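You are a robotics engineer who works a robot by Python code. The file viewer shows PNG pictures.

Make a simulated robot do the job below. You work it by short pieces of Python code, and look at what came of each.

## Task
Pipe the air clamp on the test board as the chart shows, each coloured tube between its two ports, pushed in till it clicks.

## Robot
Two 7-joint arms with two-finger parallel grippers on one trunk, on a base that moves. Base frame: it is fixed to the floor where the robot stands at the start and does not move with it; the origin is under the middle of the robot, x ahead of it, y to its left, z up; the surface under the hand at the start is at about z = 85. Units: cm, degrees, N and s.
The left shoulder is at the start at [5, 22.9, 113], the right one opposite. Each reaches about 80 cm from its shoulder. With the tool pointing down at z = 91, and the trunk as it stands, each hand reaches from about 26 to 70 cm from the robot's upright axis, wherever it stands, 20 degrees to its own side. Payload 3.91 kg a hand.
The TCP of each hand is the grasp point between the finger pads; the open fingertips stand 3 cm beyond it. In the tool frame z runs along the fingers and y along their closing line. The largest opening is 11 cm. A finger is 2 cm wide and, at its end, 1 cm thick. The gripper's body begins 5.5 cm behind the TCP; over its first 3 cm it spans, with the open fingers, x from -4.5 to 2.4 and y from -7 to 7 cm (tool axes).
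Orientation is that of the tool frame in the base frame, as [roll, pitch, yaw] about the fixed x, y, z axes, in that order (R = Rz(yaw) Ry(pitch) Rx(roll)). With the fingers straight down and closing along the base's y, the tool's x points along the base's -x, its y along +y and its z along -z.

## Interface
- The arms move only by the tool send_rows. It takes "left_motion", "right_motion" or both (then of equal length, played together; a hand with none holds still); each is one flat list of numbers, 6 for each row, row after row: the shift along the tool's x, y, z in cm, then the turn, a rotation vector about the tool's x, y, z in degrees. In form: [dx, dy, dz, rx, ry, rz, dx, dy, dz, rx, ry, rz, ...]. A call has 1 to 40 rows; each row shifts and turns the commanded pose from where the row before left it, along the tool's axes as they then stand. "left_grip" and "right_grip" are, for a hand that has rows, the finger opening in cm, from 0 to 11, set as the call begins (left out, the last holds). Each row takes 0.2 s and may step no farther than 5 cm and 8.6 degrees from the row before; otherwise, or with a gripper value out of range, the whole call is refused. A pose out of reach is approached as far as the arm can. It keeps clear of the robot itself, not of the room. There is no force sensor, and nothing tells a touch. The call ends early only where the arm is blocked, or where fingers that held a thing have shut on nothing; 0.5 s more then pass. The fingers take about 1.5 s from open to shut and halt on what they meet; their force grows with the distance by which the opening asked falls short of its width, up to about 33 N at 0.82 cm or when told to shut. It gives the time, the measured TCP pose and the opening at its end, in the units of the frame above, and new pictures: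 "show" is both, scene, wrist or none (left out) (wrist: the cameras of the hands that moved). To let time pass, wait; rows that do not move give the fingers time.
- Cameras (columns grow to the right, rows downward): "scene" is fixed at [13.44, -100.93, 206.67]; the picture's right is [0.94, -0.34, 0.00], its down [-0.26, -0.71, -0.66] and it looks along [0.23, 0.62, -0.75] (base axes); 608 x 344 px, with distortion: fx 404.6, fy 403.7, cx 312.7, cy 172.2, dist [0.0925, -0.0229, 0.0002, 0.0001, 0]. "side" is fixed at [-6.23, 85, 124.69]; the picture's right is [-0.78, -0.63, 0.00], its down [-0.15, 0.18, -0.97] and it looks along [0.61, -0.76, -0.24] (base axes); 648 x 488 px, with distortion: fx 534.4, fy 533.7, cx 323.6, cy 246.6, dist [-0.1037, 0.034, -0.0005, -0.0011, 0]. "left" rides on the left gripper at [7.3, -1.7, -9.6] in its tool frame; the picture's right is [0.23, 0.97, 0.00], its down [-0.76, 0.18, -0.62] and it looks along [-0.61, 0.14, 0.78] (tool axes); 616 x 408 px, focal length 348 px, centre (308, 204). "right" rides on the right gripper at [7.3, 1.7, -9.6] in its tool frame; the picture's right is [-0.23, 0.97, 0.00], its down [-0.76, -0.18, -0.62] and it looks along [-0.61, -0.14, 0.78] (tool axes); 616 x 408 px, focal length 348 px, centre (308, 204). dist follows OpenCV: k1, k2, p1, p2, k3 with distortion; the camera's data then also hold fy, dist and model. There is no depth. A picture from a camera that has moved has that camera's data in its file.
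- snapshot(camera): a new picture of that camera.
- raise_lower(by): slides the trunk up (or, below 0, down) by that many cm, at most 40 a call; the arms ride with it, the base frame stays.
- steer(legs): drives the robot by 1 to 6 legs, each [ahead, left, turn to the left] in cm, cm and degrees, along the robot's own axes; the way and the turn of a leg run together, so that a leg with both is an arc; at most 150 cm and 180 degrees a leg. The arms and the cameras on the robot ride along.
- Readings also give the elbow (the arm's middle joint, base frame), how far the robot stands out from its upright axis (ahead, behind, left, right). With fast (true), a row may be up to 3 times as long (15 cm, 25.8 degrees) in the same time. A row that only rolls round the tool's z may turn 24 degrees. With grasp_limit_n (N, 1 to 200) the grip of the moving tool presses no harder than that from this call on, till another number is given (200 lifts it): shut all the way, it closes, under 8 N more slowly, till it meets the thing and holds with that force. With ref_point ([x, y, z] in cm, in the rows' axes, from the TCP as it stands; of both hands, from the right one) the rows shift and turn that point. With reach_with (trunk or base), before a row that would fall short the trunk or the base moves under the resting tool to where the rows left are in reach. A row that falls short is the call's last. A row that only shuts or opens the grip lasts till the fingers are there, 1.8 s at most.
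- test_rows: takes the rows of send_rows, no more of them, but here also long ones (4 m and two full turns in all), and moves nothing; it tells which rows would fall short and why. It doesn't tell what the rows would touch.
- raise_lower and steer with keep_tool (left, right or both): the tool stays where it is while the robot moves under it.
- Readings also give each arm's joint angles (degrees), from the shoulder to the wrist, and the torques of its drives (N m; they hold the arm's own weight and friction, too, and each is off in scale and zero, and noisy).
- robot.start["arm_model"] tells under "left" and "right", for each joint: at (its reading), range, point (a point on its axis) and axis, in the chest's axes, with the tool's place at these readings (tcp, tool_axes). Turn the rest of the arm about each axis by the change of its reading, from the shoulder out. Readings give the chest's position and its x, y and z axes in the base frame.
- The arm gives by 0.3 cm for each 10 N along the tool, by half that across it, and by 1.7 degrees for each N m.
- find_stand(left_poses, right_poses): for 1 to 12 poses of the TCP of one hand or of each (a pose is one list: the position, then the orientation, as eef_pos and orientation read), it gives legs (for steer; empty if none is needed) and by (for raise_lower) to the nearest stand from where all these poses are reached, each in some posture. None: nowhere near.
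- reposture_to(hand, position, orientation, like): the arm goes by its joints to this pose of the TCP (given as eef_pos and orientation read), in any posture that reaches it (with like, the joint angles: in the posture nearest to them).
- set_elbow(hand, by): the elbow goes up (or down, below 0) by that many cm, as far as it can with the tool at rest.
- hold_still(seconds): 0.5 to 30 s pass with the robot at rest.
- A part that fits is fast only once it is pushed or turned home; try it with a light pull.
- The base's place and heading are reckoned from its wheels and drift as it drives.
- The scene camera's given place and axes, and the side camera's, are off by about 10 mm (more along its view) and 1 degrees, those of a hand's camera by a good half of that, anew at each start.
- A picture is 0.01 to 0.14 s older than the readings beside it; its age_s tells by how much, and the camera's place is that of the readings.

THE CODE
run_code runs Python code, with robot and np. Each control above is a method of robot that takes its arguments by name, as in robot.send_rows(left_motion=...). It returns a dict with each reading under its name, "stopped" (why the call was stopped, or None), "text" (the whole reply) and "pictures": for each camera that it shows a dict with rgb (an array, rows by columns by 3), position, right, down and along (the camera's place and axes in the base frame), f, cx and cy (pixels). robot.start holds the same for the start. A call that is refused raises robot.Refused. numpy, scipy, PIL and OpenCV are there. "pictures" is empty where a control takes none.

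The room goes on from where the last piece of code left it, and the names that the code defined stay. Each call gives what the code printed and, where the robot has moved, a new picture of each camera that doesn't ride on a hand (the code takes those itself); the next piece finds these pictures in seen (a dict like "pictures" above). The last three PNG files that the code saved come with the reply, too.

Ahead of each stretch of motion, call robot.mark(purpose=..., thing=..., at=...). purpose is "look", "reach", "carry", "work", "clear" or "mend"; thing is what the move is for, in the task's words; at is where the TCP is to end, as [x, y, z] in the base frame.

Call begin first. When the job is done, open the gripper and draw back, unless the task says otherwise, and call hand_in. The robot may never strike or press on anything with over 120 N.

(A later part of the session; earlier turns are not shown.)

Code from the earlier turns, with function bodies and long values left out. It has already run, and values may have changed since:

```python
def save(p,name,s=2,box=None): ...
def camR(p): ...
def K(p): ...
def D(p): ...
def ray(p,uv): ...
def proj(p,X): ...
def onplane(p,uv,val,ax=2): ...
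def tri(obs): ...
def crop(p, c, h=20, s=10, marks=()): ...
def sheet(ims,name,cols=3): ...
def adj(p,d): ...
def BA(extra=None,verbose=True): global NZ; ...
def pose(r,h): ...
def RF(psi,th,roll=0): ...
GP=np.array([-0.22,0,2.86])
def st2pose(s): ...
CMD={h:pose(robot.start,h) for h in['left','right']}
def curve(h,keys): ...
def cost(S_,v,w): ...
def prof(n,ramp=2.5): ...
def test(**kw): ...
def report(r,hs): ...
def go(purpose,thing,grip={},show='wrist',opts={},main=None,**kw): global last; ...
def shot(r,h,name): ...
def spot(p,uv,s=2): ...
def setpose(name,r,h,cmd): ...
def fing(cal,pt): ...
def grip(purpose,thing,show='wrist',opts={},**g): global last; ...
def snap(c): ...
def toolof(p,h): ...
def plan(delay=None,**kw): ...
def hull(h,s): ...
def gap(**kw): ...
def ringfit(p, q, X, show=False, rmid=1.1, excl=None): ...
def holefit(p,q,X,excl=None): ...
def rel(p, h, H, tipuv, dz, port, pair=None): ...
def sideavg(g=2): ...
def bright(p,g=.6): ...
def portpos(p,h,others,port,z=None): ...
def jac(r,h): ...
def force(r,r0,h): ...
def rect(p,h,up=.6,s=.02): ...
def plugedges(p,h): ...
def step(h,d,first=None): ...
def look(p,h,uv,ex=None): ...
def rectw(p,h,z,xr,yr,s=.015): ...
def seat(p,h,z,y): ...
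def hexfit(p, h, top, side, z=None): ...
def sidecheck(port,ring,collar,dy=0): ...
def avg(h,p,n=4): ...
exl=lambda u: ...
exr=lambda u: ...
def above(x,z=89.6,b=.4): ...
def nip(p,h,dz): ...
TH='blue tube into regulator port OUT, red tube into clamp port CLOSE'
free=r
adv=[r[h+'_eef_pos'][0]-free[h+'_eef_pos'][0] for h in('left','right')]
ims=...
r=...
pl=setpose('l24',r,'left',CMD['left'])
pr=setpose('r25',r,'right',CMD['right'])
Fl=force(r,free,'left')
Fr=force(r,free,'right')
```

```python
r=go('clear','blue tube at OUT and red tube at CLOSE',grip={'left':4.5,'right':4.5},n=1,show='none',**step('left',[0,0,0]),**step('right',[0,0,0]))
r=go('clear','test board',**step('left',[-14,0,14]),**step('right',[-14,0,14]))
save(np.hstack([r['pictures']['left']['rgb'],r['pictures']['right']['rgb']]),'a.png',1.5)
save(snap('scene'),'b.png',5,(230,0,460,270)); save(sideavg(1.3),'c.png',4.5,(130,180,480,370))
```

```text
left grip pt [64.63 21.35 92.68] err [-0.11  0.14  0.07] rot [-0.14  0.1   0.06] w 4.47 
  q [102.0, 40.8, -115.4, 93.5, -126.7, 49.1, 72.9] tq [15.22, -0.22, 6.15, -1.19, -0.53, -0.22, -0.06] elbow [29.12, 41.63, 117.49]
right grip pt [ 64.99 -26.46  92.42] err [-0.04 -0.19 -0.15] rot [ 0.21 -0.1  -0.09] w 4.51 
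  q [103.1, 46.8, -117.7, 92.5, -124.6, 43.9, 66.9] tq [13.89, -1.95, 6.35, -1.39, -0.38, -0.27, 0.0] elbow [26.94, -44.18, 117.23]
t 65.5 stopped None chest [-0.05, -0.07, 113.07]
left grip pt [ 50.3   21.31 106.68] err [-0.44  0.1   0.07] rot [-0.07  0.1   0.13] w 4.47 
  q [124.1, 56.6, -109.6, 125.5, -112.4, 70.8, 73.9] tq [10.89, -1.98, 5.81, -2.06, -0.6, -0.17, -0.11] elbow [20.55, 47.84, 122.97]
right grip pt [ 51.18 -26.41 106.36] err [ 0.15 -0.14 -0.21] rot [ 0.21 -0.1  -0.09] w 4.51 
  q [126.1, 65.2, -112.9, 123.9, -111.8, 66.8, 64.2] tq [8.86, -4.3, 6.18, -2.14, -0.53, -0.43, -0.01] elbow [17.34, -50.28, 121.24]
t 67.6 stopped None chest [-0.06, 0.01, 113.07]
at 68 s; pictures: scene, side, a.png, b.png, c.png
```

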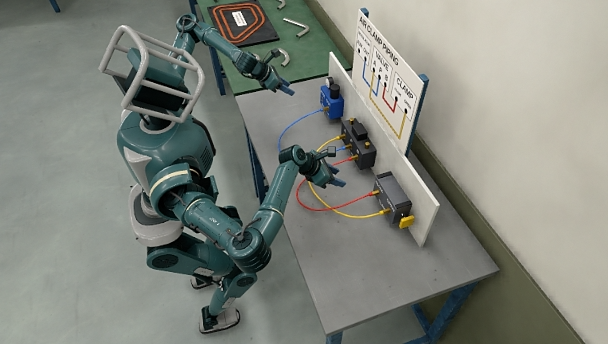

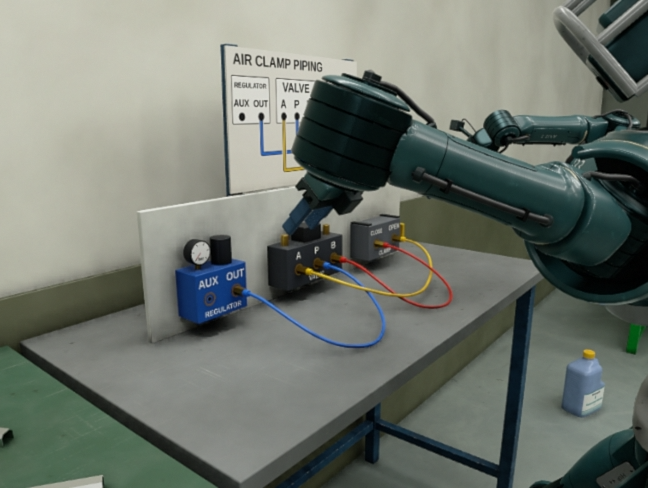

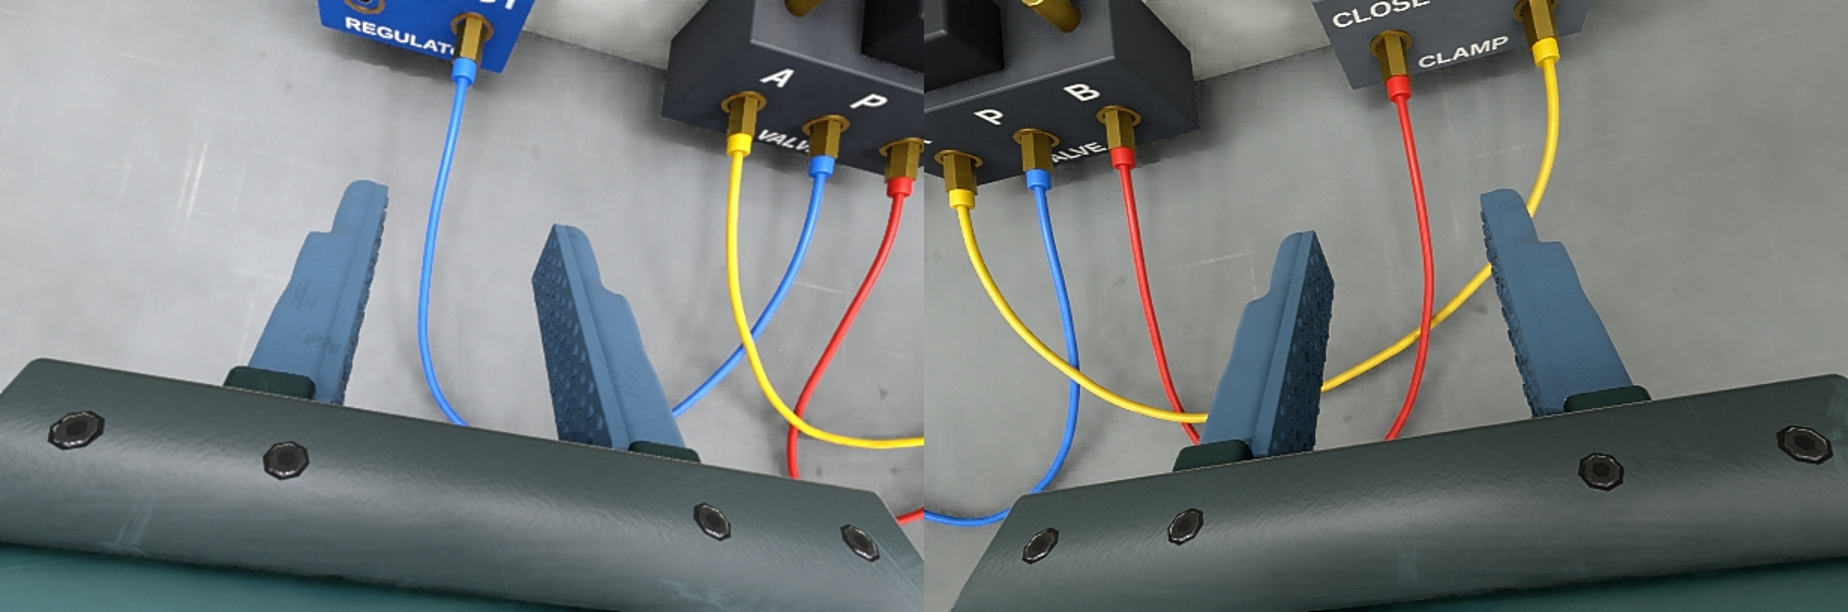

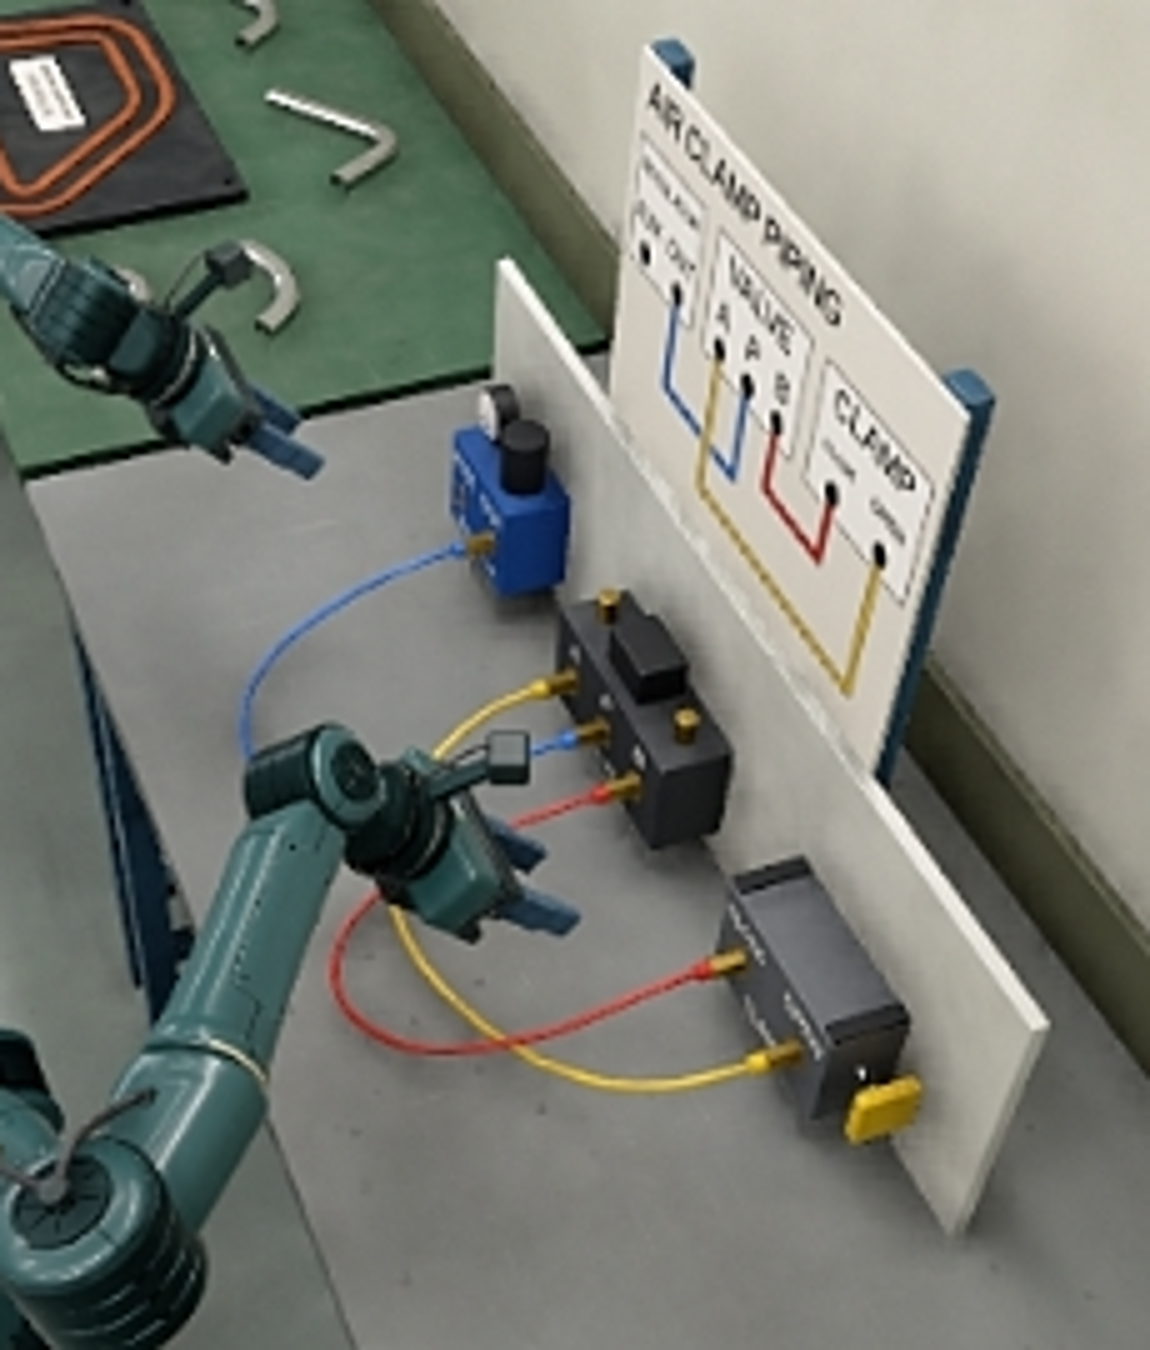

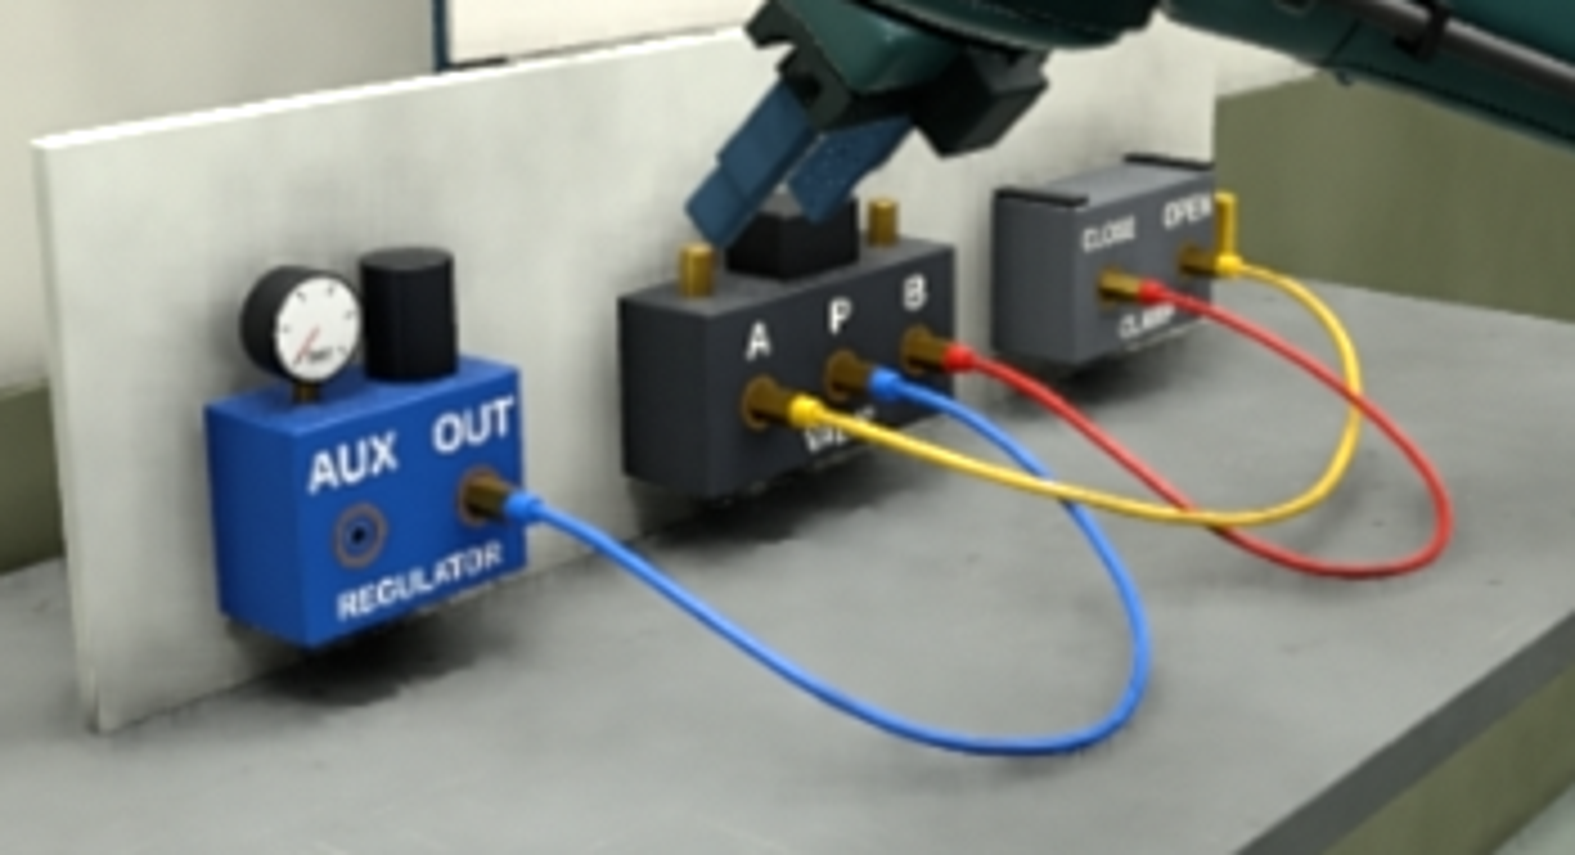

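Request:
hand_in()

```text
Handed in.
```

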